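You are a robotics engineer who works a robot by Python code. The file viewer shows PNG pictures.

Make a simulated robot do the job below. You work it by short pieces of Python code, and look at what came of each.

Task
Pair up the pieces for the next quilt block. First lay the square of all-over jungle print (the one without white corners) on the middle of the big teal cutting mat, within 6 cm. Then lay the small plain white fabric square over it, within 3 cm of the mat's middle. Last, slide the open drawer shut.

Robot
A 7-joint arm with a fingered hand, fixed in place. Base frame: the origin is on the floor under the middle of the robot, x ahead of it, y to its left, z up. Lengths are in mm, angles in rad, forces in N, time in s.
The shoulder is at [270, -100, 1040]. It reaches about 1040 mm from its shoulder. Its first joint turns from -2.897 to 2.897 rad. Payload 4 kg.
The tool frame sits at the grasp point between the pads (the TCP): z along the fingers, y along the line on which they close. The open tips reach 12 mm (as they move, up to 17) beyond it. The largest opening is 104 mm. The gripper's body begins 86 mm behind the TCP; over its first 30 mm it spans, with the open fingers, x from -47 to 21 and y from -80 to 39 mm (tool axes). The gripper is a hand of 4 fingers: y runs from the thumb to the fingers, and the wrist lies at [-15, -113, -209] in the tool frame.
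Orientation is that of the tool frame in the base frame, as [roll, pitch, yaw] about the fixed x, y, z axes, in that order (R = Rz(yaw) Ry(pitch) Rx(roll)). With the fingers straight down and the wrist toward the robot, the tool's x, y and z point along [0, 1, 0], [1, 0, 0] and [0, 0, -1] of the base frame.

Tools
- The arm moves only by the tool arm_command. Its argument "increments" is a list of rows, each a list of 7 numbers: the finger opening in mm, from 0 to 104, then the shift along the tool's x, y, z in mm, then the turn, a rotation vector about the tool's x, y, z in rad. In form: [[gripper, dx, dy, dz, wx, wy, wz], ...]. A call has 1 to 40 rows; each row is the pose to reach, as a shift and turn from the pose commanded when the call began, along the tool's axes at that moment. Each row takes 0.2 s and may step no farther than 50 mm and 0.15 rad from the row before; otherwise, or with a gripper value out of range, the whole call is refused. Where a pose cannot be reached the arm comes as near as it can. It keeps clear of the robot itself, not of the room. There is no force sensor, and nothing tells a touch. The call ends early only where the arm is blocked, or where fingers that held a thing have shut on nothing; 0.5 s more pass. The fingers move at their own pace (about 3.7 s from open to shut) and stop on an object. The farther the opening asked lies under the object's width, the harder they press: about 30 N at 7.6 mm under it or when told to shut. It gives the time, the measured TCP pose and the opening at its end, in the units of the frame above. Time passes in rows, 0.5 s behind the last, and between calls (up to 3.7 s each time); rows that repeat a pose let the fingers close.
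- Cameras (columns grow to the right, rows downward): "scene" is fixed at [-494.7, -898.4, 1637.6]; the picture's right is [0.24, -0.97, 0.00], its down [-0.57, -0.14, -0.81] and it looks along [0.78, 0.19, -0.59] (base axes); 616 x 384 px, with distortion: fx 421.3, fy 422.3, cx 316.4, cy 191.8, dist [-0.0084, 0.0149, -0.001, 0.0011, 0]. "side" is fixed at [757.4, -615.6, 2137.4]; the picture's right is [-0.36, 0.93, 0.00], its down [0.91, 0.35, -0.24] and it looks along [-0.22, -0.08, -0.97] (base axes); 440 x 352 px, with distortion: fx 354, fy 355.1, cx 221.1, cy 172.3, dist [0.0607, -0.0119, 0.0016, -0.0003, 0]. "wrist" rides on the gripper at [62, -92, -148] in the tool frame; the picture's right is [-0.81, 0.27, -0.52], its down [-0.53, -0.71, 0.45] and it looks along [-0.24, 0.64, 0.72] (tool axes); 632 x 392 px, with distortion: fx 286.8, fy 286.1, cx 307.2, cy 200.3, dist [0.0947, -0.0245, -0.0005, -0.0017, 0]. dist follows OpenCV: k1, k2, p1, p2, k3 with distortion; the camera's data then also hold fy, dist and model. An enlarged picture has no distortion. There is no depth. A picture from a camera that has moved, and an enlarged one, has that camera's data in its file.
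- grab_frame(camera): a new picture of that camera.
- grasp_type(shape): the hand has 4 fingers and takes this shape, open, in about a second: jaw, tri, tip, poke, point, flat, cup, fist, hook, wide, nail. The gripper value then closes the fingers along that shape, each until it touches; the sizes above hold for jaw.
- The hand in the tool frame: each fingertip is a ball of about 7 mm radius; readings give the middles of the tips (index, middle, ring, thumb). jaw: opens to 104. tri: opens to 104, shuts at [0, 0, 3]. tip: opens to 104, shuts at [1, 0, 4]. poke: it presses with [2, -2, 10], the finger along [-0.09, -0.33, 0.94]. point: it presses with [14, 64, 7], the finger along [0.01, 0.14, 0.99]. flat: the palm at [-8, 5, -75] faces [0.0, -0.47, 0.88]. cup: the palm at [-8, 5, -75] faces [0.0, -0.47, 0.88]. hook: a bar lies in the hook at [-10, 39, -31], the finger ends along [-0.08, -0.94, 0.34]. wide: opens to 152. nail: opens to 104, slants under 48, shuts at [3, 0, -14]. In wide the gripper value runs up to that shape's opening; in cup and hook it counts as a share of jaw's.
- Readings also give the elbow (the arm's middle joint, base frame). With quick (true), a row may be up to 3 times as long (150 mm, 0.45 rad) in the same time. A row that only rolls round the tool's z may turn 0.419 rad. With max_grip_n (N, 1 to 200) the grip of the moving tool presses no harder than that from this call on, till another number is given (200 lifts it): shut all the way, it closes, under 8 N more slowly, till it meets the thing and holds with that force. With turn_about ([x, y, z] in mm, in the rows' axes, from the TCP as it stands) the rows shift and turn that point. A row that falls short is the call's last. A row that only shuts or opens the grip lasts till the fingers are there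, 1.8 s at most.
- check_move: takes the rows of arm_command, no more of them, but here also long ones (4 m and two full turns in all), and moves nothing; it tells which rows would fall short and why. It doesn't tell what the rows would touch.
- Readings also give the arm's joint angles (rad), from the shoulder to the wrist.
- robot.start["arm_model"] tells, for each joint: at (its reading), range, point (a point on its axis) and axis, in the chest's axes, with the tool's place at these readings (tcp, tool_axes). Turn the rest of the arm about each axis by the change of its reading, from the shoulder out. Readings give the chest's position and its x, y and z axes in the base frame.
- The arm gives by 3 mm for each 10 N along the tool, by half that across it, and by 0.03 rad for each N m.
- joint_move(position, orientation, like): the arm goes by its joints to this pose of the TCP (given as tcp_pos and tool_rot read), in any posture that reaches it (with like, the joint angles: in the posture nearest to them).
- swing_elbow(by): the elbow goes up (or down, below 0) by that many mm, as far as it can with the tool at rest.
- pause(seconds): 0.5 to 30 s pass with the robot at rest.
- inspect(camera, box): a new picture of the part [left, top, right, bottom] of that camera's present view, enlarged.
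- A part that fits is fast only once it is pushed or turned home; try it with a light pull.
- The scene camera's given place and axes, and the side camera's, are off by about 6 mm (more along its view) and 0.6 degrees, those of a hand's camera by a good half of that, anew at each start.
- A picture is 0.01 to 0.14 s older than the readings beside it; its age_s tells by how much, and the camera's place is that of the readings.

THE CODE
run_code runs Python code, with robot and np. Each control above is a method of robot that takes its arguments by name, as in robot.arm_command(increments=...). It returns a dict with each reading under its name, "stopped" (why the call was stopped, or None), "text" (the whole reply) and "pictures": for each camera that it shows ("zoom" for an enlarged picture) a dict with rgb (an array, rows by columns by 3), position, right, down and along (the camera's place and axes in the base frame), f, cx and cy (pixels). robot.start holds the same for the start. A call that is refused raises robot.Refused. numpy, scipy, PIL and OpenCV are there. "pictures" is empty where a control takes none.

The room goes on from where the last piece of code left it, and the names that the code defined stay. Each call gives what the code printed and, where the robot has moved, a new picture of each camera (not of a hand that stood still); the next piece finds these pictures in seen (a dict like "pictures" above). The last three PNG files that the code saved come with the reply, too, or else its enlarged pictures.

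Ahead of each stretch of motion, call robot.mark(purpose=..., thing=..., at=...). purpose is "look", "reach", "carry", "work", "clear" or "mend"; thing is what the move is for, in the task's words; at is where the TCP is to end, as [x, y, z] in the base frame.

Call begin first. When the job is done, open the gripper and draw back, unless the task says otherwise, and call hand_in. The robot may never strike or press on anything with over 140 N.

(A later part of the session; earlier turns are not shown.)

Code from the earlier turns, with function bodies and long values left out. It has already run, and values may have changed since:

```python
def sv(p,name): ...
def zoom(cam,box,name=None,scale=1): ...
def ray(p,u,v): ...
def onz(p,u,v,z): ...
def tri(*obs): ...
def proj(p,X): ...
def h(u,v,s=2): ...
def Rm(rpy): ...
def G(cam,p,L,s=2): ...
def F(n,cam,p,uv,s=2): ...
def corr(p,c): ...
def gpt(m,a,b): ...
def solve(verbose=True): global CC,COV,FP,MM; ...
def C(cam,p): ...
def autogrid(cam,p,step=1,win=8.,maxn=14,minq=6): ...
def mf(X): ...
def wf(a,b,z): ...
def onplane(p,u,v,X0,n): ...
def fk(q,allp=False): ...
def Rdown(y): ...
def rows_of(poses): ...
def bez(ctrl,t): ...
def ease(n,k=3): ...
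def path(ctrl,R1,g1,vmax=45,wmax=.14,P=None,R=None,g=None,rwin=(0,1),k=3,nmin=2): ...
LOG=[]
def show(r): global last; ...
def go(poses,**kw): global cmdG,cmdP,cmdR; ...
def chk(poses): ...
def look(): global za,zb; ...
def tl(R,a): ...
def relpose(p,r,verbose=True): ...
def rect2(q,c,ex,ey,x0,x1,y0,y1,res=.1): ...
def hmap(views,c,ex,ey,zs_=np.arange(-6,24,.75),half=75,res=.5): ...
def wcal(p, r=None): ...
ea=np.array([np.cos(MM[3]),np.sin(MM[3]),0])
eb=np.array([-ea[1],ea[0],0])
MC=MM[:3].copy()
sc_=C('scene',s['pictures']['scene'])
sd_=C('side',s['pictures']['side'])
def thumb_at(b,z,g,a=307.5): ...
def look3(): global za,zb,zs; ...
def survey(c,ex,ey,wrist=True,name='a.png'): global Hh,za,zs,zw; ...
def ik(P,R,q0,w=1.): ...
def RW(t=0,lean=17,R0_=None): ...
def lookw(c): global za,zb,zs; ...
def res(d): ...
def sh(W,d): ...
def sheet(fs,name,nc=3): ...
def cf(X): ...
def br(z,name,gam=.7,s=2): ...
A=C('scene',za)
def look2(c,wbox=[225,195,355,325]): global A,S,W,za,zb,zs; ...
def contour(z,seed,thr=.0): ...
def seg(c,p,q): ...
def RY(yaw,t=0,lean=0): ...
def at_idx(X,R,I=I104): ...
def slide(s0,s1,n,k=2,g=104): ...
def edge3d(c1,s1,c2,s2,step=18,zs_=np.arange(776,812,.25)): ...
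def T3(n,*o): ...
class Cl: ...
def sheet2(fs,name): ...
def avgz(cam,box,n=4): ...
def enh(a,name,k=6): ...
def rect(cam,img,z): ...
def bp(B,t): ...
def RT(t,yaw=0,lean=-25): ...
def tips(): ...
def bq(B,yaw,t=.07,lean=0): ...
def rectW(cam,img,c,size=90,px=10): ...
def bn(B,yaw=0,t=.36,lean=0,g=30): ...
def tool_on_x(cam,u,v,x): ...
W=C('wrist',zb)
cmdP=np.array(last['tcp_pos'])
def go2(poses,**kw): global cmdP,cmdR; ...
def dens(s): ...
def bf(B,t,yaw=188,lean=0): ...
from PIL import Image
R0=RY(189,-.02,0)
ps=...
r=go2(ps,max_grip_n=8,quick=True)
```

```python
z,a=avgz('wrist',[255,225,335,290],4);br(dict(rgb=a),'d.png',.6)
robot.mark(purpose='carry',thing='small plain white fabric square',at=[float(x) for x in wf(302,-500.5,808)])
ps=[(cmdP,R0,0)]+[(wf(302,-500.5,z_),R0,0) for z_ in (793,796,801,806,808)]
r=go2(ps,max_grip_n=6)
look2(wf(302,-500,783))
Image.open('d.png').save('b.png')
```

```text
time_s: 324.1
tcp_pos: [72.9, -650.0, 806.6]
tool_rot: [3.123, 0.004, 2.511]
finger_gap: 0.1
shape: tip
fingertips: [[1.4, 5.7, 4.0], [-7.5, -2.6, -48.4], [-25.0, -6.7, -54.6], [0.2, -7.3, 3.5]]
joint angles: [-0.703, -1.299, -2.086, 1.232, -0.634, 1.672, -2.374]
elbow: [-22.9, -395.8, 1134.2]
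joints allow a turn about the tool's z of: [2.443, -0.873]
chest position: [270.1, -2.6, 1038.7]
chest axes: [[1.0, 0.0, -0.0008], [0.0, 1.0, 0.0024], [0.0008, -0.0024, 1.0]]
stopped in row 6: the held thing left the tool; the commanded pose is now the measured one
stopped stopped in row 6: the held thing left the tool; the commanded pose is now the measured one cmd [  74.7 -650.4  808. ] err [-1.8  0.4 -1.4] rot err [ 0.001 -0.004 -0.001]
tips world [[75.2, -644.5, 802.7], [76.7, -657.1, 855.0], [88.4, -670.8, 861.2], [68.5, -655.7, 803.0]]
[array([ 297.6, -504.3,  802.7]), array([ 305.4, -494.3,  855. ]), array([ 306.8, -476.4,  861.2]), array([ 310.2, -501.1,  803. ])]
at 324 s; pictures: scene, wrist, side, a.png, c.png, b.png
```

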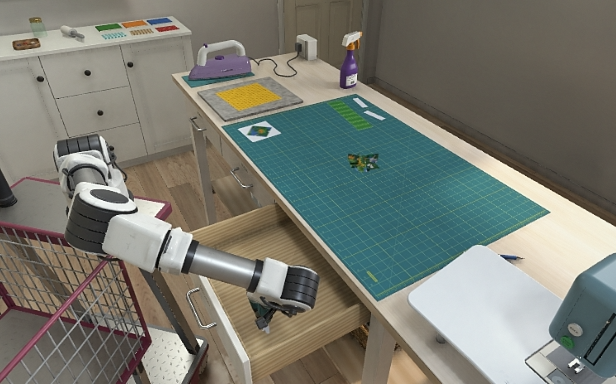

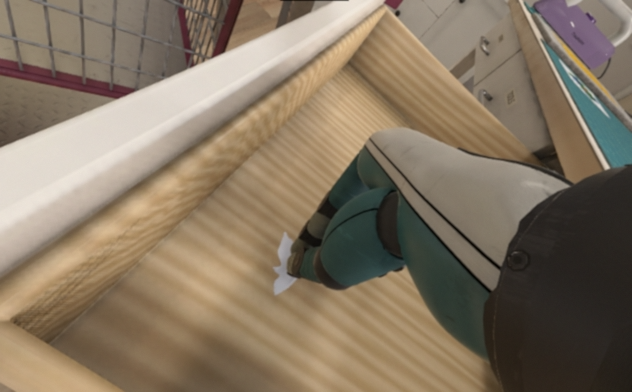

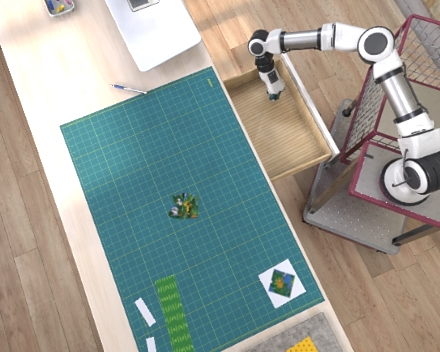

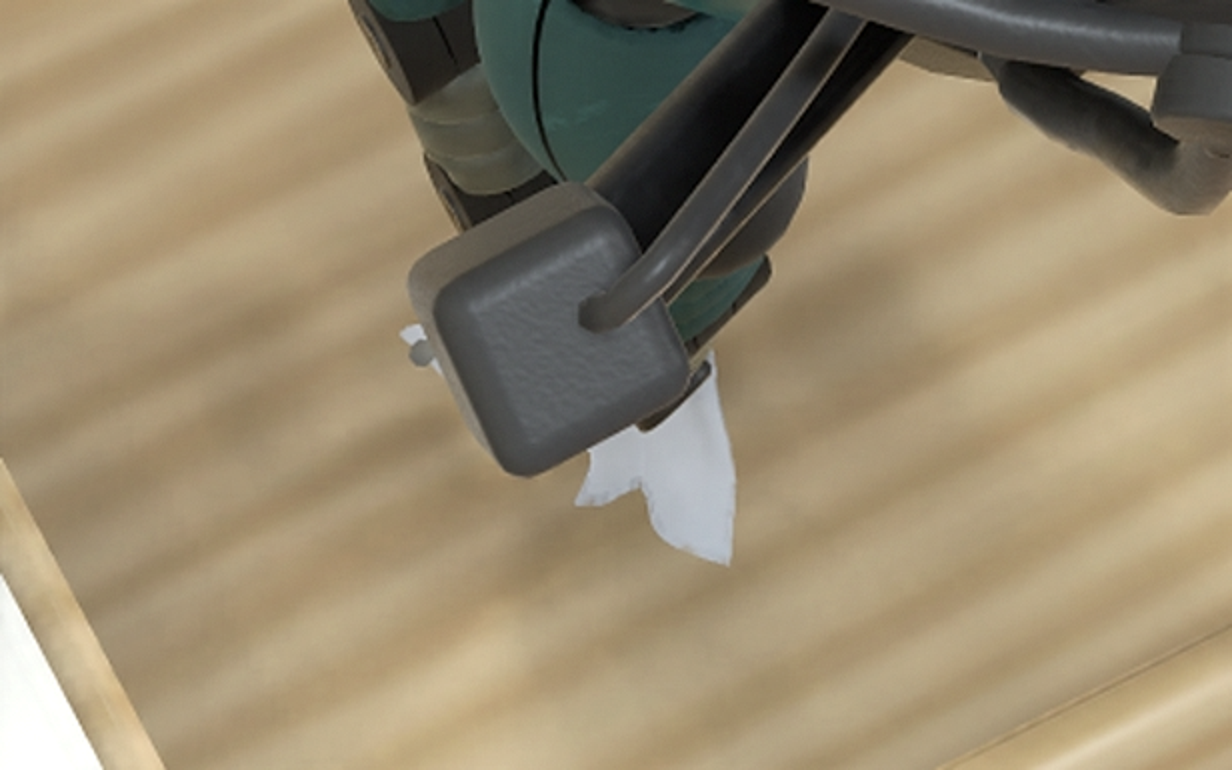

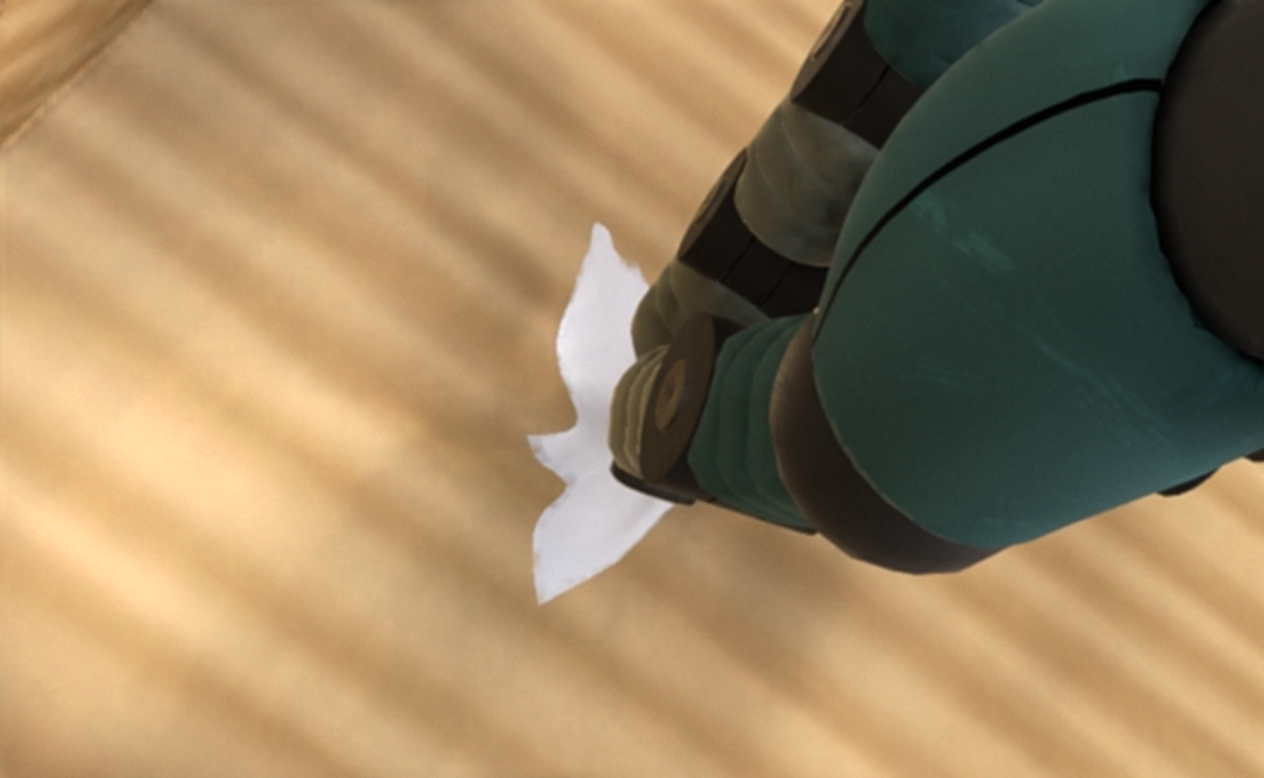

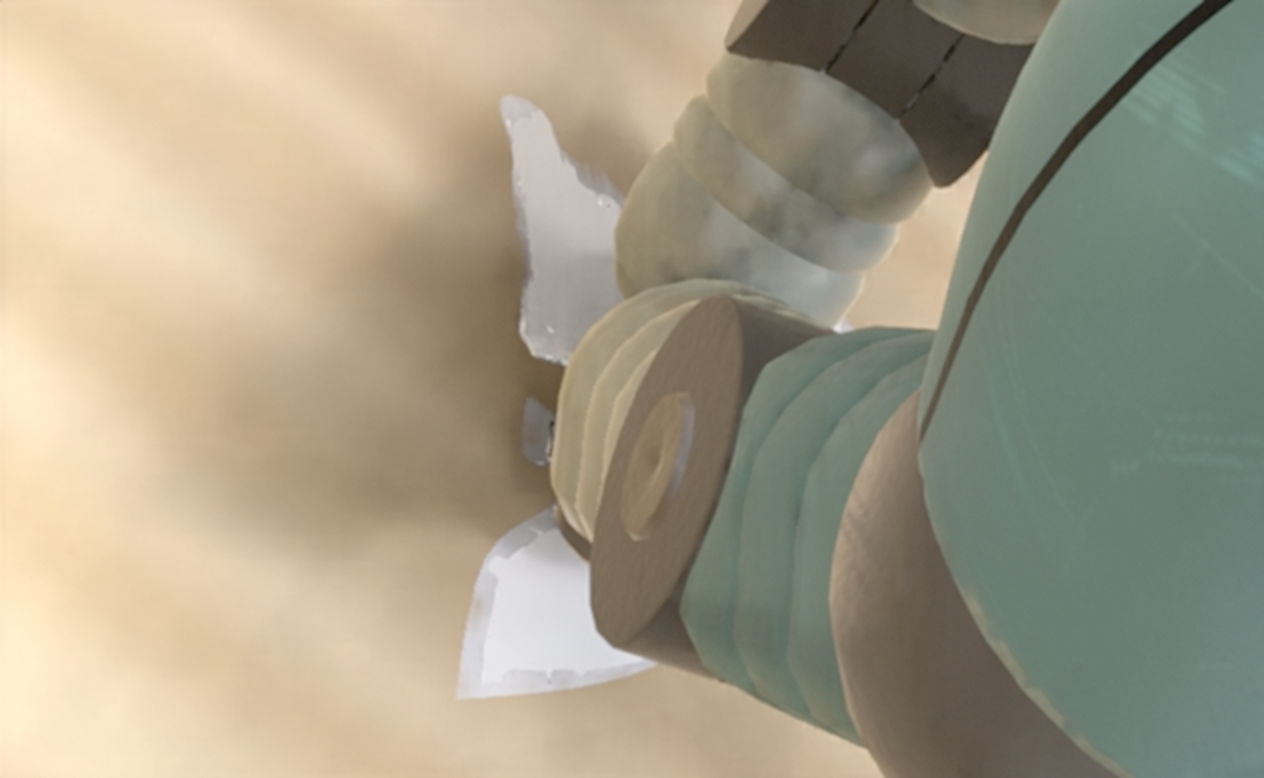

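```python
T3('tail',(A,731,565),(W,540,605));T3('small',(A,576,504),(W,529,436));T3('head',(A,402,333),(W,598,224));T3('notch',(A,641,487),(W,567,487))
for p in [(731,565),(576,504),(402,333),(641,487),(714,352)]: print(mf(onz(A,*h(*p),782)))
for i,(P,R,g,r) in enumerate(LOG[:44]):
    Pm=np.array(r['tcp_pos']);Rr=Rm(r['tool_rot']);ft=np.array(r['fingertips'])
    ti=mf(Pm+Rr@ft[0]);tt=mf(Pm+Rr@ft[3])
    y=R[:,1];yaw=np.degrees(np.arctan2(y@eb,y@ea));t=np.arcsin(-y[2]);ln=np.degrees(np.arcsin(-R[2,0]))
    print(i,r['shape'],'g',round(g),r['finger_gap'],'y%.0f t%.2f l%.0f'%(yaw,t,ln),'cz%.1f dz%.1f'%(P[2],Pm[2]-P[2]),'I',ti,'T',tt,'d%.1f'%np.linalg.norm(ft[0]-ft[3]),(r['stopped'] or '')[8:34])
```

```text
tail [ 322.8 -496.8  778.4] [1.2, 1.2]
small [ 299.4 -504.9  765.6] [0.9, 0.9]
head [ 259.4 -509.5  753.2] [0.8, 0.8]
notch [ 308.6 -500.7  777.4] [1.1, 1.1]
[ 325.5 -499.   782. ]
[ 310.2 -509.9  782. ]
[ 280.9 -516.9  782. ]
[ 311.9 -503.   782. ]
[ 300.4 -488.7  782. ]
0 tip g 104 103.4 y135 t-0.00 l-0 cz1103.9 dz0.2 I [-189.1 -442.3 1101. ] T [-106.1 -524.3 1102.4] d116.7 
1 tip g 36 33.8 y38 t-0.00 l-0 cz960.2 dz2.6 I [ 370.  -189.2  959.4] T [ 329.6 -220.4  958.4] d51.0 
2 tip g 36 37.3 y38 t-0.00 l-0 cz922.7 dz5.8 I [ 375.  -185.8  925.1] T [ 334.4 -216.8  925.6] d51.1 
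3 tip g 0 0.0 y38 t0.06 l-0 cz922.7 dz6.8 I [ 363.6 -191.8  924.3] T [ 354.4 -201.5  926.1] d13.4 
4 tip g 0 0.0 y38 t0.06 l-0 cz949.7 dz1.4 I [ 344.3 -204.5  951.9] T [ 363.  -203.7  954.3] d18.9 
5 jaw g 104 95.5 y38 t0.06 l-0 cz949.7 dz1.1 I [ 395.4 -159.6  944.3] T [ 308.9 -238.5  952.4] d117.4 
6 jaw g 44 42.9 y43 t-0.00 l0 cz932.7 dz1.8 I [ 356.4 -187.4  930.2] T [ 316.1 -231.5  931.4] d59.7 
7 jaw g 28 25.2 y43 t-0.04 l-0 cz922.7 dz3.9 I [ 350.  -193.9  923.3] T [ 329.3 -221.7  924.5] d34.7 
8 jaw g 0 0.3 y43 t-0.05 l-0 cz922.7 dz4.6 I [ 337.3 -202.8  922.6] T [ 338.6 -211.3  924.8] d8.9 
9 jaw g 0 0.3 y43 t-0.05 l-0 cz954.7 dz2.5 I [ 338.1 -204.   952.5] T [ 337.9 -213.5  953.8] d9.6 
10 jaw g 32 32.2 y118 t-0.01 l-0 cz934.7 dz1.9 I [ 330.6 -196.7  932.3] T [ 357.2 -235.   934.7] d46.8 
11 jaw g 47 49.5 y118 t-0.03 l-0 cz925.0 dz4.4 I [ 324.8 -190.   926.1] T [ 359.6 -244.9  925.4] d65.0 
12 jaw g 59 61.2 y118 t0.01 l-0 cz923.2 dz3.2 I [ 318.2 -176.8  921.9] T [ 360.8 -243.1  923.6] d78.8 
13 jaw g 45 43.9 y118 t-0.00 l-0 cz955.2 dz1.1 I [ 322.4 -185.5  952.7] T [ 354.7 -234.1  953.5] d58.4 
14 tip g 22 22.1 y105 t-0.00 l-0 cz942.5 dz2.2 I [ 356.5 -192.3  940.3] T [ 366.5 -228.2  942.3] d37.3 
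15 tip g 14 12.8 y105 t-0.02 l-0 cz928.7 dz1.1 I [ 359.9 -195.4  925.7] T [ 367.3 -222.2  926.5] d27.8 
16 tip g 0 0.0 y105 t-0.02 l-0 cz928.7 dz1.0 I [ 360.4 -203.6  925.5] T [ 365.3 -214.8  925.4] d12.2 
17 tip g 0 0.0 y105 t-0.02 l-0 cz946.7 dz2.5 I [ 359.6 -202.2  944.2] T [ 366.6 -212.8  945.9] d12.8 
18 tip g 0 0.0 y90 t-0.03 l-0 cz925.8 dz1.3 I [ 324.5 -256.   922.3] T [ 327.6 -265.2  923.7] d9.9 
19 tip g 0 0.0 y90 t-0.03 l-0 cz925.8 dz2.5 I [ 323.1 -296.2  923.5] T [ 326.1 -307.   926. ] d11.5 
20 tip g 0 0.0 y90 t-0.03 l-0 cz924.0 dz2.4 I [ 323.  -310.1  922.4] T [ 327.2 -319.5  922.3] d10.3 
21 tip g 40 38.9 y90 t-0.79 l-0 cz925.0 dz0.6 I [ 305.2 -312.   941.8] T [ 304.9 -351.   903.9] d54.4 
22 tip g 18 23.4 y90 t-0.79 l-0 cz934.5 dz3.1 I [ 306.2 -295.3  947.2] T [ 306.8 -319.7  924. ] d33.7 
23 tip g 0 7.3 y90 t-0.79 l-0 cz928.5 dz1.8 I [ 306.4 -305.   933.6] T [ 307.1 -315.4  923.7] d14.3 
24 tip g 0 3.4 y90 t-0.79 l-0 cz928.5 dz1.0 I [ 306.  -334.7  931.5] T [ 306.7 -344.4  923.1] d12.9 
25 tip g 0 3.4 y90 t-0.79 l-0 cz949.5 dz1.8 I [ 305.6 -367.8  953.3] T [ 306.3 -377.5  944.9] d12.9 
26 tip g 0 3.4 y90 t-0.61 l0 cz1075.0 dz1.2 I [  -1.4   99.2 1077.1] T [  -0.7   88.2 1070.5] d12.9 
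27 tip g 0 3.4 y90 t-0.61 l0 cz992.0 dz2.0 I [ -3.   13.7 994.9] T [ -2.3   2.8 988.2] d12.9 
28 tip g 0 3.4 y90 t-0.61 l0 cz935.0 dz2.4 I [  8.4 -55.4 938.3] T [  9.1 -66.4 931.7] d12.9 
29 tip g 24 21.9 y90 t-0.20 l-0 cz975.0 dz0.9 I [  6.  -53.5 975.6] T [  5.5 -91.4 969.1] d38.4 
30 tip g 24 21.9 y143 t-0.00 l-0 cz971.0 dz-1.4 I [  4.1   8.1 965.6] T [ 34.7 -15.1 966.8] d38.4 
31 tip g 24 22.5 y143 t-0.00 l-0 cz924.8 dz3.6 I [  4.4   7.6 924.4] T [ 35.8 -14.2 925.6] d38.2 
32 tip g 32 35.0 y143 t-0.00 l-0 cz924.6 dz2.9 I [ -0.6  11.  924.5] T [ 37.1 -18.2 924.1] d47.6 
33 tip g 32 33.1 y143 t-0.00 l-0 cz974.8 dz0.1 I [ 10.8  27.7 971.6] T [ 48.7  -2.1 971. ] d48.2 
34 tip g 28 26.1 y29 t0.06 l17 cz817.5 dz0.7 I [ 181.9 -393.5  813.8] T [ 146.  -413.6  815.8] d41.2 
35 tip g 28 31.2 y29 t0.06 l17 cz795.5 dz-0.2 I [ 182.3 -393.6  789.8] T [ 144.2 -414.4  793.8] d43.5 
36 tip g 28 30.3 y29 t0.06 l17 cz794.7 dz1.4 I [ 184.1 -462.4  790.6] T [ 146.1 -483.2  794.5] d43.5 
37 tip g 28 31.1 y29 t0.06 l17 cz792.2 dz4.6 I [ 184.2 -401.4  792.5] T [ 144.6 -422.6  795.1] d44.9 
38 tip g 38 38.2 y8 t0.00 l0 cz799.5 dz2.0 I [ 218.2 -411.4  797.4] T [ 166.8 -418.7  798.3] d51.9 
39 tip g 31 30.1 y8 t-0.00 l-0 cz790.5 dz4.9 I [ 219.2 -412.3  791.1] T [ 165.3 -420.2  791.1] d54.5 in row 6: the held thing l
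40 tip g 28 28.9 y20 t-0.00 l-0 cz793.4 dz0.9 I [ 198.5 -408.8  790.6] T [ 159.8 -423.7  791. ] d41.5 
41 tip g 21 24.2 y20 t-0.00 l-0 cz792.6 dz1.6 I [ 199.1 -408.7  790.2] T [ 162.9 -420.8  790.5] d38.2 
42 tip g 12 18.9 y20 t-0.00 l-0 cz792.6 dz0.3 I [ 192.3 -410.2  789.3] T [ 167.6 -419.7  790.8] d26.5 
43 tip g 0 9.9 y20 t-0.02 l-0 cz792.1 dz-0.5 I [ 182.2 -411.9  789.3] T [ 171.8 -417.7  790.8] d12.1
at 324 s; pictures: none, as the robot has not moved
```

```python
u,v=proj(sc_,MC)[0];u2,v2=proj(sd_,MC)[0]
z,a=avgz('scene',[u-22,v-17,u+26,v+13],3);br(dict(rgb=a),'a.png',.7)
z,a=avgz('side',[u2-23,v2-19,u2+23,v2+18],3);br(dict(rgb=a),'b.png',.7)
z,a=avgz('wrist',[258,228,310,300],4);enh(a,'c.png',5)
```

```text
at 324 s; pictures: a.png, b.png, c.png
```

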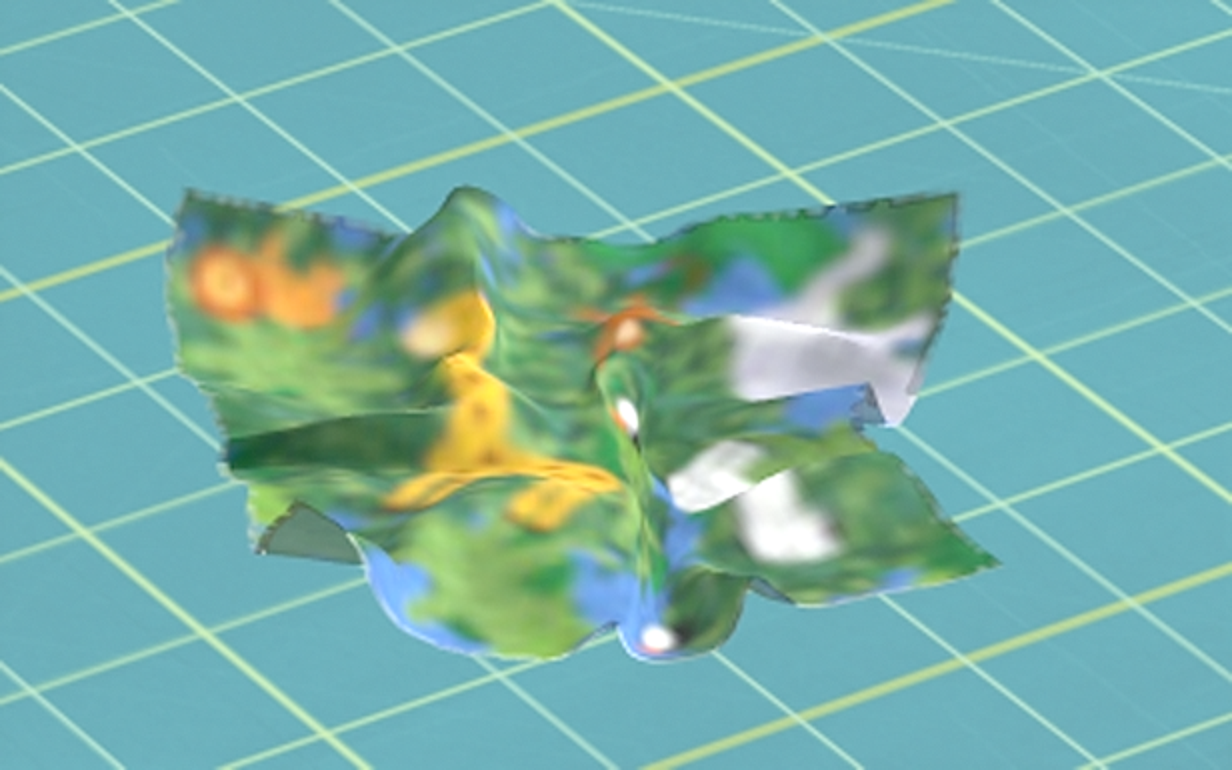

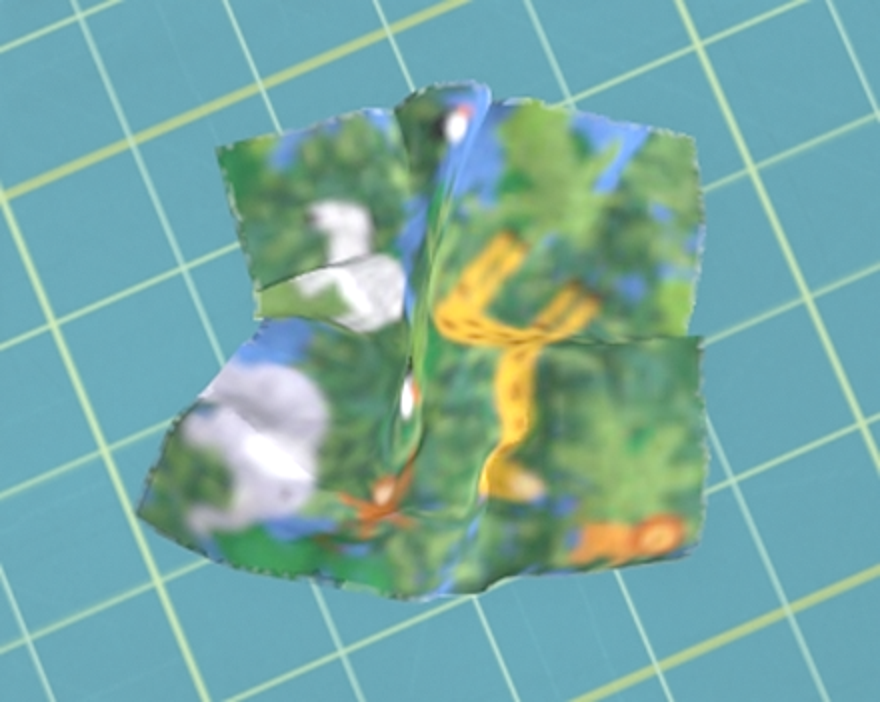

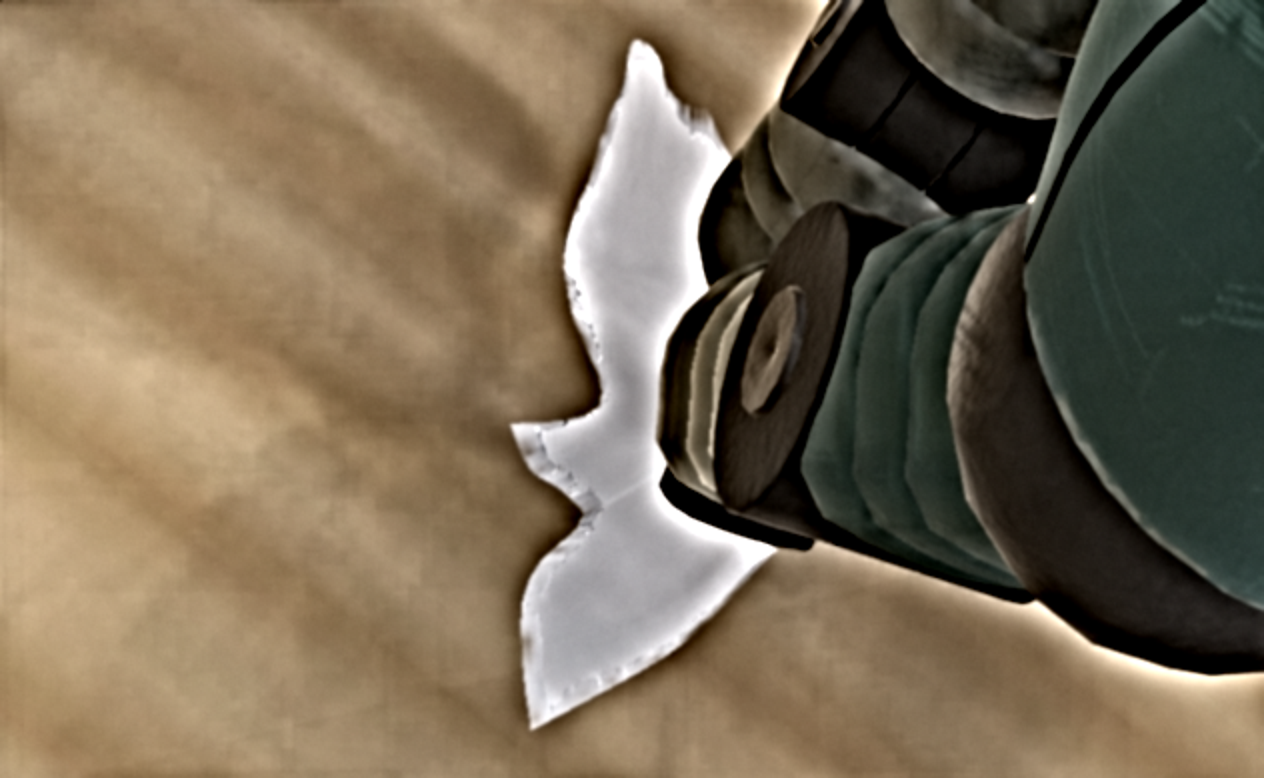

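```python
print(robot.start['arm_model'])
z=zoom('scene',[170,230,370,355]);br(z,'a.png',.8)
z=zoom('side',[225,10,345,106]);br(z,'b.png',.9)
```

```text
{'at': [-0.03438, -0.79674, -0.90007, 2.36981, -0.17436, 0.85678, -0.75398], 'range': [[-2.86234, 2.86234], [-1.46608, 2.05949], [-2.56563, 2.56563], [0.03491, 2.56563], [-2.86234, 2.86234], [-2.00713, 2.00713], [-3.00197, 3.00197]], 'point': [[-0.9, -98.9, -142.9], [-1.0, -98.7, 1.1], [-92.0, -101.7, 89.9], [-285.9, -139.5, 315.1], [-192.3, -224.5, 324.6], [21.0, -357.0, 276.1], [63.2, -357.1, 220.2]], 'axis': [[0.001, -0.0013, -1.0], [-0.0344, 0.9994, -0.0013], [-0.7153, -0.0237, 0.6984], [0.5254, 0.6407, 0.5598], [0.834, -0.5182, -0.1896], [0.5467, 0.7293, 0.4115], [0.6028, -0.0017, -0.7979]], 'slides': [False, False, False, False, False, False, False], 'tcp': [134.7, -342.4, 67.0], 'tool_axes': [[0.0007, 1.0, -0.0016], [1.0, -0.0007, 0.0012], [0.0012, -0.0016, -1.0]]}
at 324 s; pictures: a.png, b.png
```

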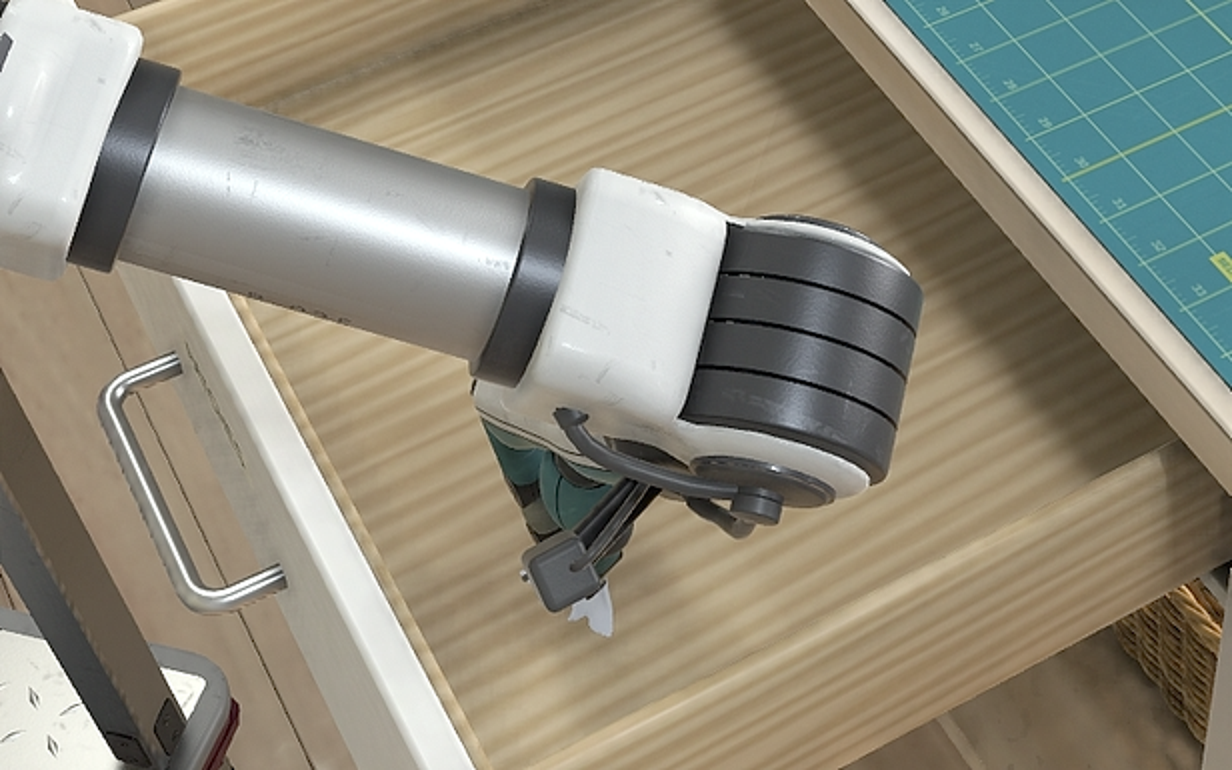

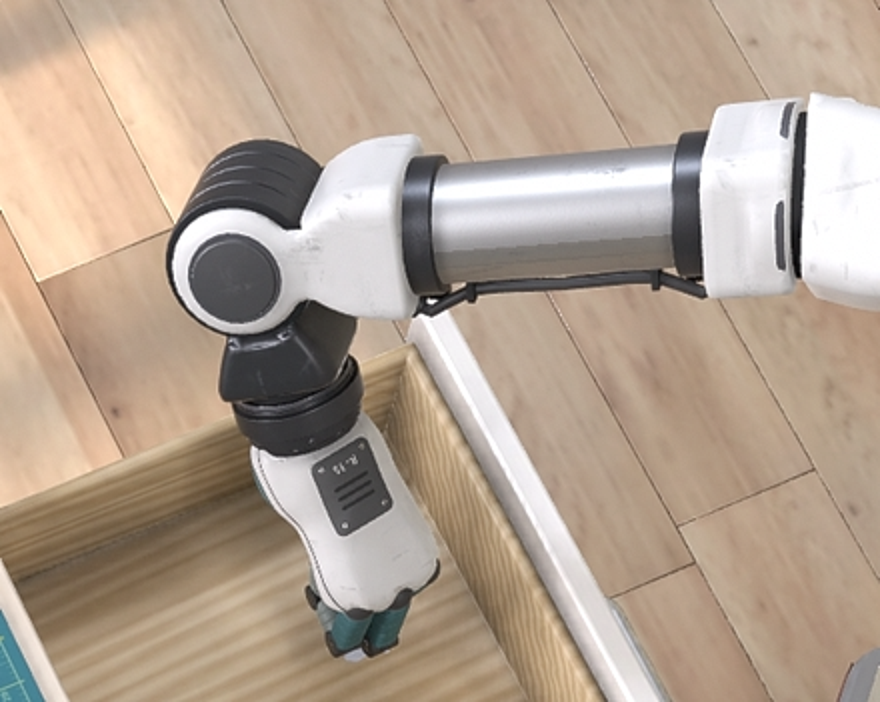

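```python
E2=np.array([0,.882,.471]);E2/=np.linalg.norm(E2);E3=np.array([0,-E2[2],E2[1]]);E1=np.array([1.,0,0]);EM=np.c_[E1,E2,E3]
PC=-47*E1-6.1*E2-94.2*E3   # dorsal-distal-ulnar palm corner
def RP(head,al,rho):
    a=np.radians(head);d=ea*np.cos(a)+eb*np.sin(a);d[2]=0;d/=np.linalg.norm(d);zz=np.array([0,0,1.])
    al,rho=np.radians([al,rho]);e2=d*np.cos(al)-zz*np.sin(al);e1=zz*np.cos(al)+d*np.sin(al);e3=np.cross(e1,e2)
    e1,e3=e1*np.cos(rho)-e3*np.sin(rho),e3*np.cos(rho)+e1*np.sin(rho)
    return np.c_[e1,e2,e3]@EM.T
def pp(B,head,al,rho,g=0): R=RP(head,al,rho);return (np.array(B)-R@PC,R,g)
print(PC)
for i in (52,64,85):
    q0=np.array(LOG[i][3]['joint angles']);print('seed',q0)
    for head,al,b in [(0,15,-430),(0,20,-430),(20,15,-400),(20,20,-400),(-20,15,-490),(-20,20,-490)]:
        P,R,_=pp(wf(355,b,781.5),head,al,5);q,e=ik(P,R,q0);_,_,pts=fk(q,True)
        print(head,al,b,q.round(2),round(e,1),'elbow',mf(pts[3]),'wrist',mf(pts[5]))
```

```text
[-47.     38.993 -85.968]
seed [-0.761 -0.986 -2.187  2.053 -1.817  1.211  2.367]
0 15 -430 [-0.45 -1.47 -1.77  1.87 -2.61  0.93  3.  ] 144.3 elbow [ 188.4 -856.1 1076.5] wrist [ 246.  -491.3  995.2]
0 20 -430 [-0.45 -1.47 -1.77  1.84 -2.52  0.9   3.  ] 134.0 elbow [ 188.8 -854.1 1076.5] wrist [ 258.9 -491.3  995.9]
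20 15 -400 [-0.43 -1.47 -1.84  1.86 -2.66  0.58  3.  ] 110.6 elbow [ 186.8 -863.1 1074.1] wrist [ 255.5 -506.   970.1]
20 20 -400 [-0.44 -1.47 -1.84  1.83 -2.58  0.57  3.  ] 96.1 elbow [ 188.2 -857.7 1073.7] wrist [ 262.3 -502.4  967.4]
-20 15 -490 [-0.41 -1.47 -1.72  1.9  -2.6   1.25  3.  ] 175.9 elbow [ 184.2 -870.9 1078.4] wrist [ 247.  -503.6 1013.8]
-20 20 -490 [-0.4  -1.47 -1.71  1.85 -2.5   1.19  3.  ] 169.9 elbow [ 183.4 -873.5 1078.8] wrist [ 265.  -509.1 1018.9]
seed [-0.752 -0.949 -2.206  2.108 -1.799  1.112  2.347]
0 15 -430 [-0.45 -1.47 -1.77  1.87 -2.61  0.93  3.  ] 144.3 elbow [ 188.4 -856.1 1076.5] wrist [ 246.  -491.3  995.2]
0 20 -430 [-0.45 -1.47 -1.77  1.84 -2.52  0.9   3.  ] 134.0 elbow [ 188.8 -854.1 1076.5] wrist [ 258.9 -491.3  995.9]
20 15 -400 [-0.43 -1.47 -1.84  1.86 -2.66  0.58  3.  ] 110.6 elbow [ 186.8 -863.1 1074.1] wrist [ 255.5 -506.   970.1]
20 20 -400 [-0.44 -1.47 -1.84  1.83 -2.58  0.57  3.  ] 96.1 elbow [ 188.2 -857.7 1073.7] wrist [ 262.3 -502.4  967.4]
-20 15 -490 [-0.41 -1.47 -1.72  1.9  -2.6   1.25  3.  ] 175.9 elbow [ 184.2 -870.9 1078.4] wrist [ 247.  -503.6 1013.8]
-20 20 -490 [-0.4  -1.47 -1.71  1.85 -2.5   1.19  3.  ] 169.9 elbow [ 183.4 -873.5 1078.8] wrist [ 265.  -509.1 1018.9]
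seed [-0.346 -1.325 -1.866  1.681 -0.841  0.754 -0.864]
0 15 -430 [-0.62 -1.47 -2.13  1.93 -0.06 -1.26  0.72] 0.0 elbow [ 200.5 -787.  1063.2] wrist [ 176.5 -469.6  859.1]
0 20 -430 [-0.6  -1.47 -2.09  1.93  0.03 -1.19  0.69] 0.0 elbow [ 199.7 -795.9 1064.7] wrist [ 183.9 -469.6  874.3]
20 15 -400 [-0.55 -1.47 -2.13  1.92 -0.3  -0.89  0.76] 0.0 elbow [ 197.2 -816.5 1063.2] wrist [ 200.8 -498.2  859.1]
20 20 -400 [-0.54 -1.47 -2.09  1.91 -0.18 -0.82  0.69] 0.0 elbow [ 196.2 -822.2 1064.7] wrist [ 207.8 -495.7  874.3]
-20 15 -490 [-0.63 -1.47 -2.13  1.93  0.13 -1.56  0.76] 0.0 elbow [ 200.8 -783.3 1063.2] wrist [ 173.7 -466.1  859. ]
-20 20 -490 [-0.6  -1.47 -2.09  1.93  0.19 -1.5   0.75] 0.0 elbow [ 199.8 -794.9 1064.7] wrist [ 180.7 -468.7  874.3]
at 324 s; pictures: none, as the robot has not moved
```

```python
def boxd(p,lo,hi): return np.linalg.norm(np.maximum(np.maximum(np.array(lo)-p,p-np.array(hi)),0))
OB={'table':([-900,-313,884],[900,400,916]),'fwall':([-22,-579,770],[416,-567,858]),'panel':([-45,-593,760],[440,-577,878]),'lwall':([-22,-579,770],[-10,-200,858]),'rwall':([404,-579,770],[416,-200,858]),'floor':([-22,-579,770],[416,-200,781.5])}
def clear(q):
    P,R,pts=fk(q,True);w=pts[5];e=pts[3];d=(e-w)/np.linalg.norm(e-w);fl=(pts[6]-w)/np.linalg.norm(pts[6]-w)
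    S=[(w,52),(w+d*50,52)]+[(w+d*s,33) for s in range(90,260,20)]+[(w+d*s,55) for s in (280,330,380)]+[(w+fl*s,31) for s in (50,70,88)]
    o={k:round(min(boxd(mf(c),*b)-r for c,r in S)) for k,b in OB.items()}
    o['cart']=round(min(boxd(c,[-500,-265,0],[380,300,895])-r for c,r in S));return o
q0=np.array(LOG[101][3]['joint angles'])
for head,al,b in [(195,15,-490),(200,15,-490),(200,20,-490),(205,15,-490),(210,20,-490),(190,15,-480)]:
  for a_ in (50,20):
    P,R,_=pp(wf(a_,b,781.5),head,al,4);q,e=ik(P,R,q0);_,_,pts=fk(q,True)
    print(head,al,b,a_,q.round(2),round(e,1),'elbow',mf(pts[3]),'wrist',mf(pts[5]),clear(q))
```

```text
195 15 -490 50 [-1.02 -1.22 -2.54  1.71 -0.32  1.78 -0.94] 0.0 elbow [ 169.1 -636.3 1156.6] wrist [ 212.2 -406.1  859.7] {'table': 44, 'fwall': 74, 'panel': 84, 'lwall': 126, 'rwall': 140, 'floor': 26, 'cart': 252}
195 15 -490 20 [-1.03 -1.2  -2.53  1.79 -0.29  1.72 -0.91] 0.0 elbow [ 166.  -632.  1162.5] wrist [ 182.2 -406.1  859.7] {'table': 44, 'fwall': 74, 'panel': 84, 'lwall': 96, 'rwall': 170, 'floor': 26, 'cart': 251}
200 15 -490 50 [-1.05 -1.22 -2.54  1.7  -0.37  1.81 -0.97] 0.0 elbow [ 165.1 -623.5 1156.4] wrist [ 204.3 -392.3  859.7] {'table': 31, 'fwall': 82, 'panel': 92, 'lwall': 123, 'rwall': 148, 'floor': 26, 'cart': 257}
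200 15 -490 20 [-1.06 -1.2  -2.54  1.78 -0.34  1.75 -0.93] 0.0 elbow [ 161.8 -618.8 1162.2] wrist [ 174.3 -392.3  859.7] {'table': 31, 'fwall': 82, 'panel': 92, 'lwall': 93, 'rwall': 178, 'floor': 26, 'cart': 255}
200 20 -490 50 [-1.04 -1.18 -2.53  1.74 -0.39  1.74 -0.93] 0.0 elbow [ 162.  -627.8 1170.7] wrist [ 197.2 -394.9  874.9] {'table': 30, 'fwall': 80, 'panel': 90, 'lwall': 118, 'rwall': 155, 'floor': 38, 'cart': 261}
200 20 -490 20 [-1.06 -1.17 -2.52  1.82 -0.37  1.68 -0.9 ] 0.0 elbow [ 158.3 -622.7 1176.6] wrist [ 167.2 -394.9  874.9] {'table': 30, 'fwall': 80, 'panel': 90, 'lwall': 88, 'rwall': 185, 'floor': 38, 'cart': 250}
205 15 -490 50 [-1.08 -1.22 -2.55  1.7  -0.42  1.84 -1.  ] 0.0 elbow [ 160.9 -611.3 1156.3] wrist [ 195.2 -379.2  859.7] {'table': 19, 'fwall': 90, 'panel': 100, 'lwall': 119, 'rwall': 157, 'floor': 26, 'cart': 261}
205 15 -490 20 [-1.1  -1.2  -2.54  1.77 -0.39  1.78 -0.96] 0.0 elbow [ 157.2 -606.2 1162. ] wrist [ 165.2 -379.2  859.7] {'table': 19, 'fwall': 90, 'panel': 100, 'lwall': 89, 'rwall': 187, 'floor': 26, 'cart': 258}
210 20 -490 50 [-1.1  -1.18 -2.53  1.74 -0.5   1.79 -0.99] 0.0 elbow [ 154.2 -605.6 1170.3] wrist [ 178.5 -370.7  874.9] {'table': 6, 'fwall': 95, 'panel': 105, 'lwall': 110, 'rwall': 174, 'floor': 38, 'cart': 268}
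210 20 -490 20 [-1.12 -1.17 -2.53  1.81 -0.47  1.73 -0.95] 0.0 elbow [ 149.8 -599.6 1176. ] wrist [ 148.5 -370.7  874.9] {'table': 6, 'fwall': 95, 'panel': 105, 'lwall': 80, 'rwall': 204, 'floor': 38, 'cart': 255}
190 15 -480 50 [-1.   -1.22 -2.53  1.7  -0.26  1.76 -0.9 ] 0.0 elbow [ 172.1 -643.6 1153.8] wrist [ 218.9 -410.6  859.7] {'table': 49, 'fwall': 76, 'panel': 85, 'lwall': 128, 'rwall': 133, 'floor': 26, 'cart': 249}
190 15 -480 20 [-1.01 -1.21 -2.52  1.78 -0.23  1.69 -0.88] 0.0 elbow [ 169.2 -639.8 1159.8] wrist [ 188.9 -410.6  859.7] {'table': 49, 'fwall': 76, 'panel': 86, 'lwall': 98, 'rwall': 163, 'floor': 26, 'cart': 248}
at 324 s; pictures: none, as the robot has not moved
```

```python
robot.mark(purpose='mend',thing='small plain white fabric square',at=[float(x) for x in wf(58,-488,791.5)])
ps=[(wf(304,-499.5,797),R0,0),(wf(304,-499,792),R0,0),(wf(304,-499,791.3),R0,0)]
for a_ in (280,165,80,58): ps.append((wf(a_,-499+11*(304-a_)/246,791.3),R0,0))
ps.append(ps[-1])
r=go2(ps,max_grip_n=6,quick=True)
look2(wf(50,-490,783))
```

```text
time_s: 326.3
tcp_pos: [258.4, -488.5, 794.6]
tool_rot: [3.125, 0.0, 2.513]
finger_gap: 0.1
shape: tip
fingertips: [[2.2, 2.3, 3.7], [-7.4, -2.2, -58.4], [-25.0, -4.5, -66.4], [-1.2, -8.8, 4.0]]
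joint angles: [-0.62, -1.154, -2.016, 2.018, -0.604, 1.159, -1.965]
elbow: [-33.3, -358.3, 1197.0]
joints allow a turn about the tool's z of: [1.92, -1.92]
chest position: [270.1, -2.0, 1038.7]
chest axes: [[1.0, 0.0001, -0.0008], [-0.0001, 1.0, 0.0019], [0.0008, -0.0019, 1.0]]
stopped None cmd [ 256.6 -487.2  791.3] err [ 1.8 -1.3  3.3] rot err [ 0.003  0.    -0.003]
tips world [[258.0, -485.3, 790.9], [262.5, -495.4, 853.0], [275.3, -507.7, 860.9], [254.2, -496.3, 790.5]]
[array([  55.7, -488.4,  790.9]), array([  59.6, -478. ,  853. ]), array([  59.2, -460.3,  860.9]), array([  66.1, -483.3,  790.5])]
at 329 s; pictures: scene, wrist, side, a.png, b.png, c.png
```

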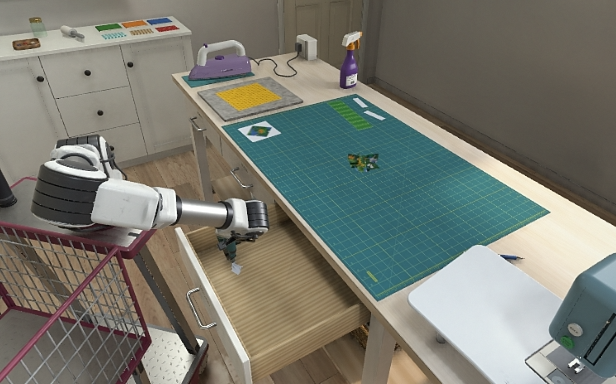

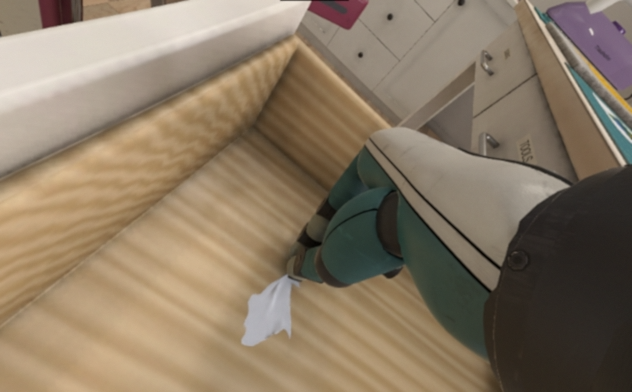

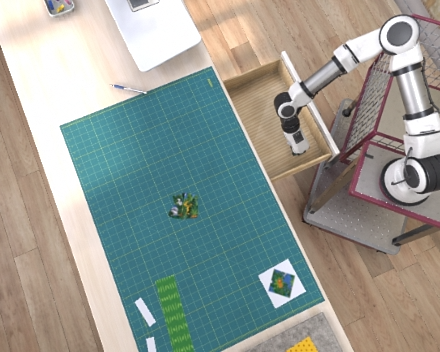

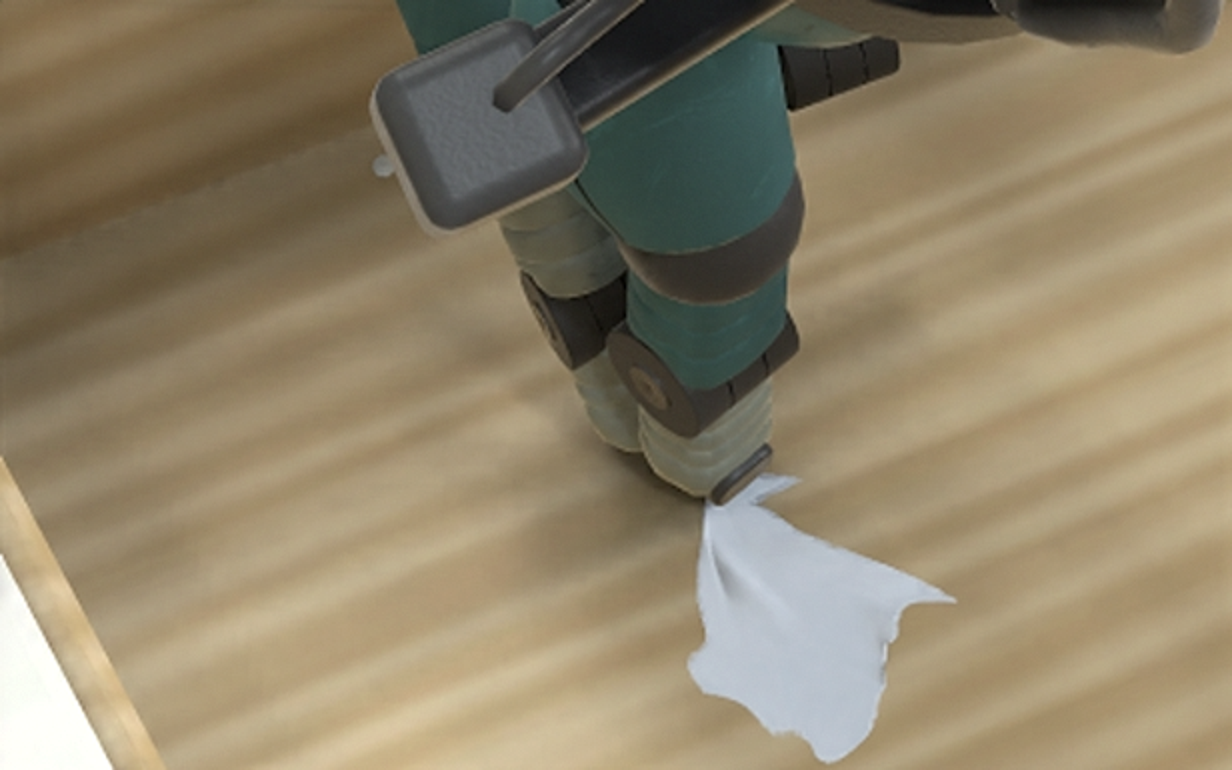

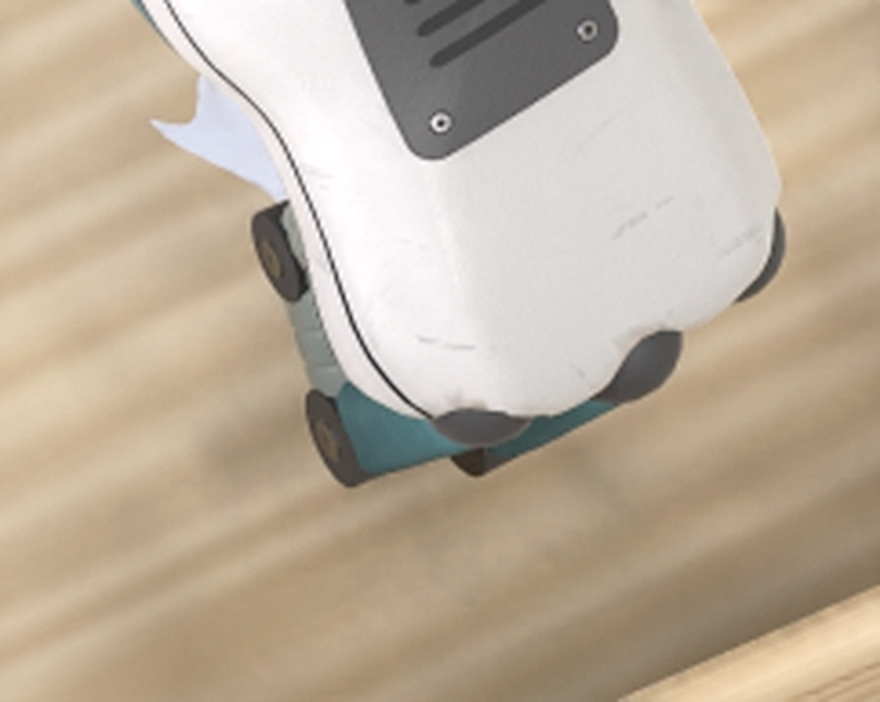

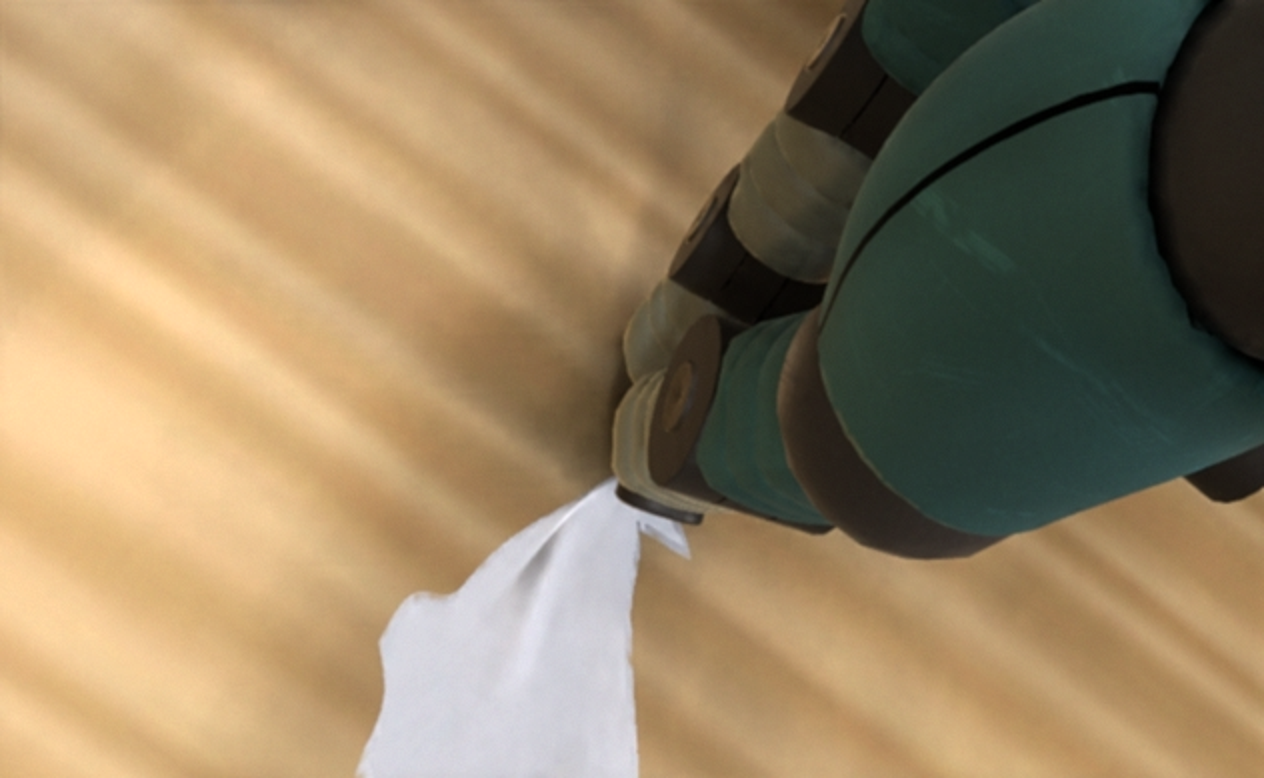

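```python
robot.mark(purpose='carry',thing='small plain white fabric square',at=[float(x) for x in wf(62,-488,806)])
ps=[(wf(a_,-488,z_),R0,0) for a_,z_ in ((60,794),(61,797),(62,802),(62,806))]
r=go2(ps,max_grip_n=6)
look2(wf(85,-488,783),[215,240,345,360])
```

```text
time_s: 330.9
tcp_pos: [255.2, -490.7, 806.4]
tool_rot: [3.119, 0.0, 2.512]
finger_gap: 0.1
shape: tip
fingertips: [[2.5, 4.8, 4.5], [-8.0, -5.0, -50.0], [-25.3, -6.3, -58.3], [-0.9, -5.8, 2.8]]
joint angles: [-0.609, -1.141, -1.997, 2.009, -0.585, 1.187, -1.97]
elbow: [-30.3, -353.3, 1201.9]
joints allow a turn about the tool's z of: [1.92, -1.92]
chest position: [270.3, -2.3, 1038.7]
chest axes: [[1.0, 0.0, -0.0009], [0.0, 1.0, 0.0021], [0.0009, -0.0021, 1.0]]
stopped None cmd [ 253.8 -490.   806. ] err [ 1.4 -0.7  0.4] rot err [-0.003  0.    -0.002]
tips world [[256.1, -485.3, 802.0], [258.1, -500.4, 856.3], [271.2, -511.8, 864.5], [252.6, -495.9, 803.5]]
[array([  57. , -489.8,  802. ]), array([  66.2, -477.7,  856.3]), array([  65. , -460.3,  864.5]), array([  67. , -484.7,  803.5])]
at 331 s; pictures: scene, wrist, side, a.png, b.png, c.png
```

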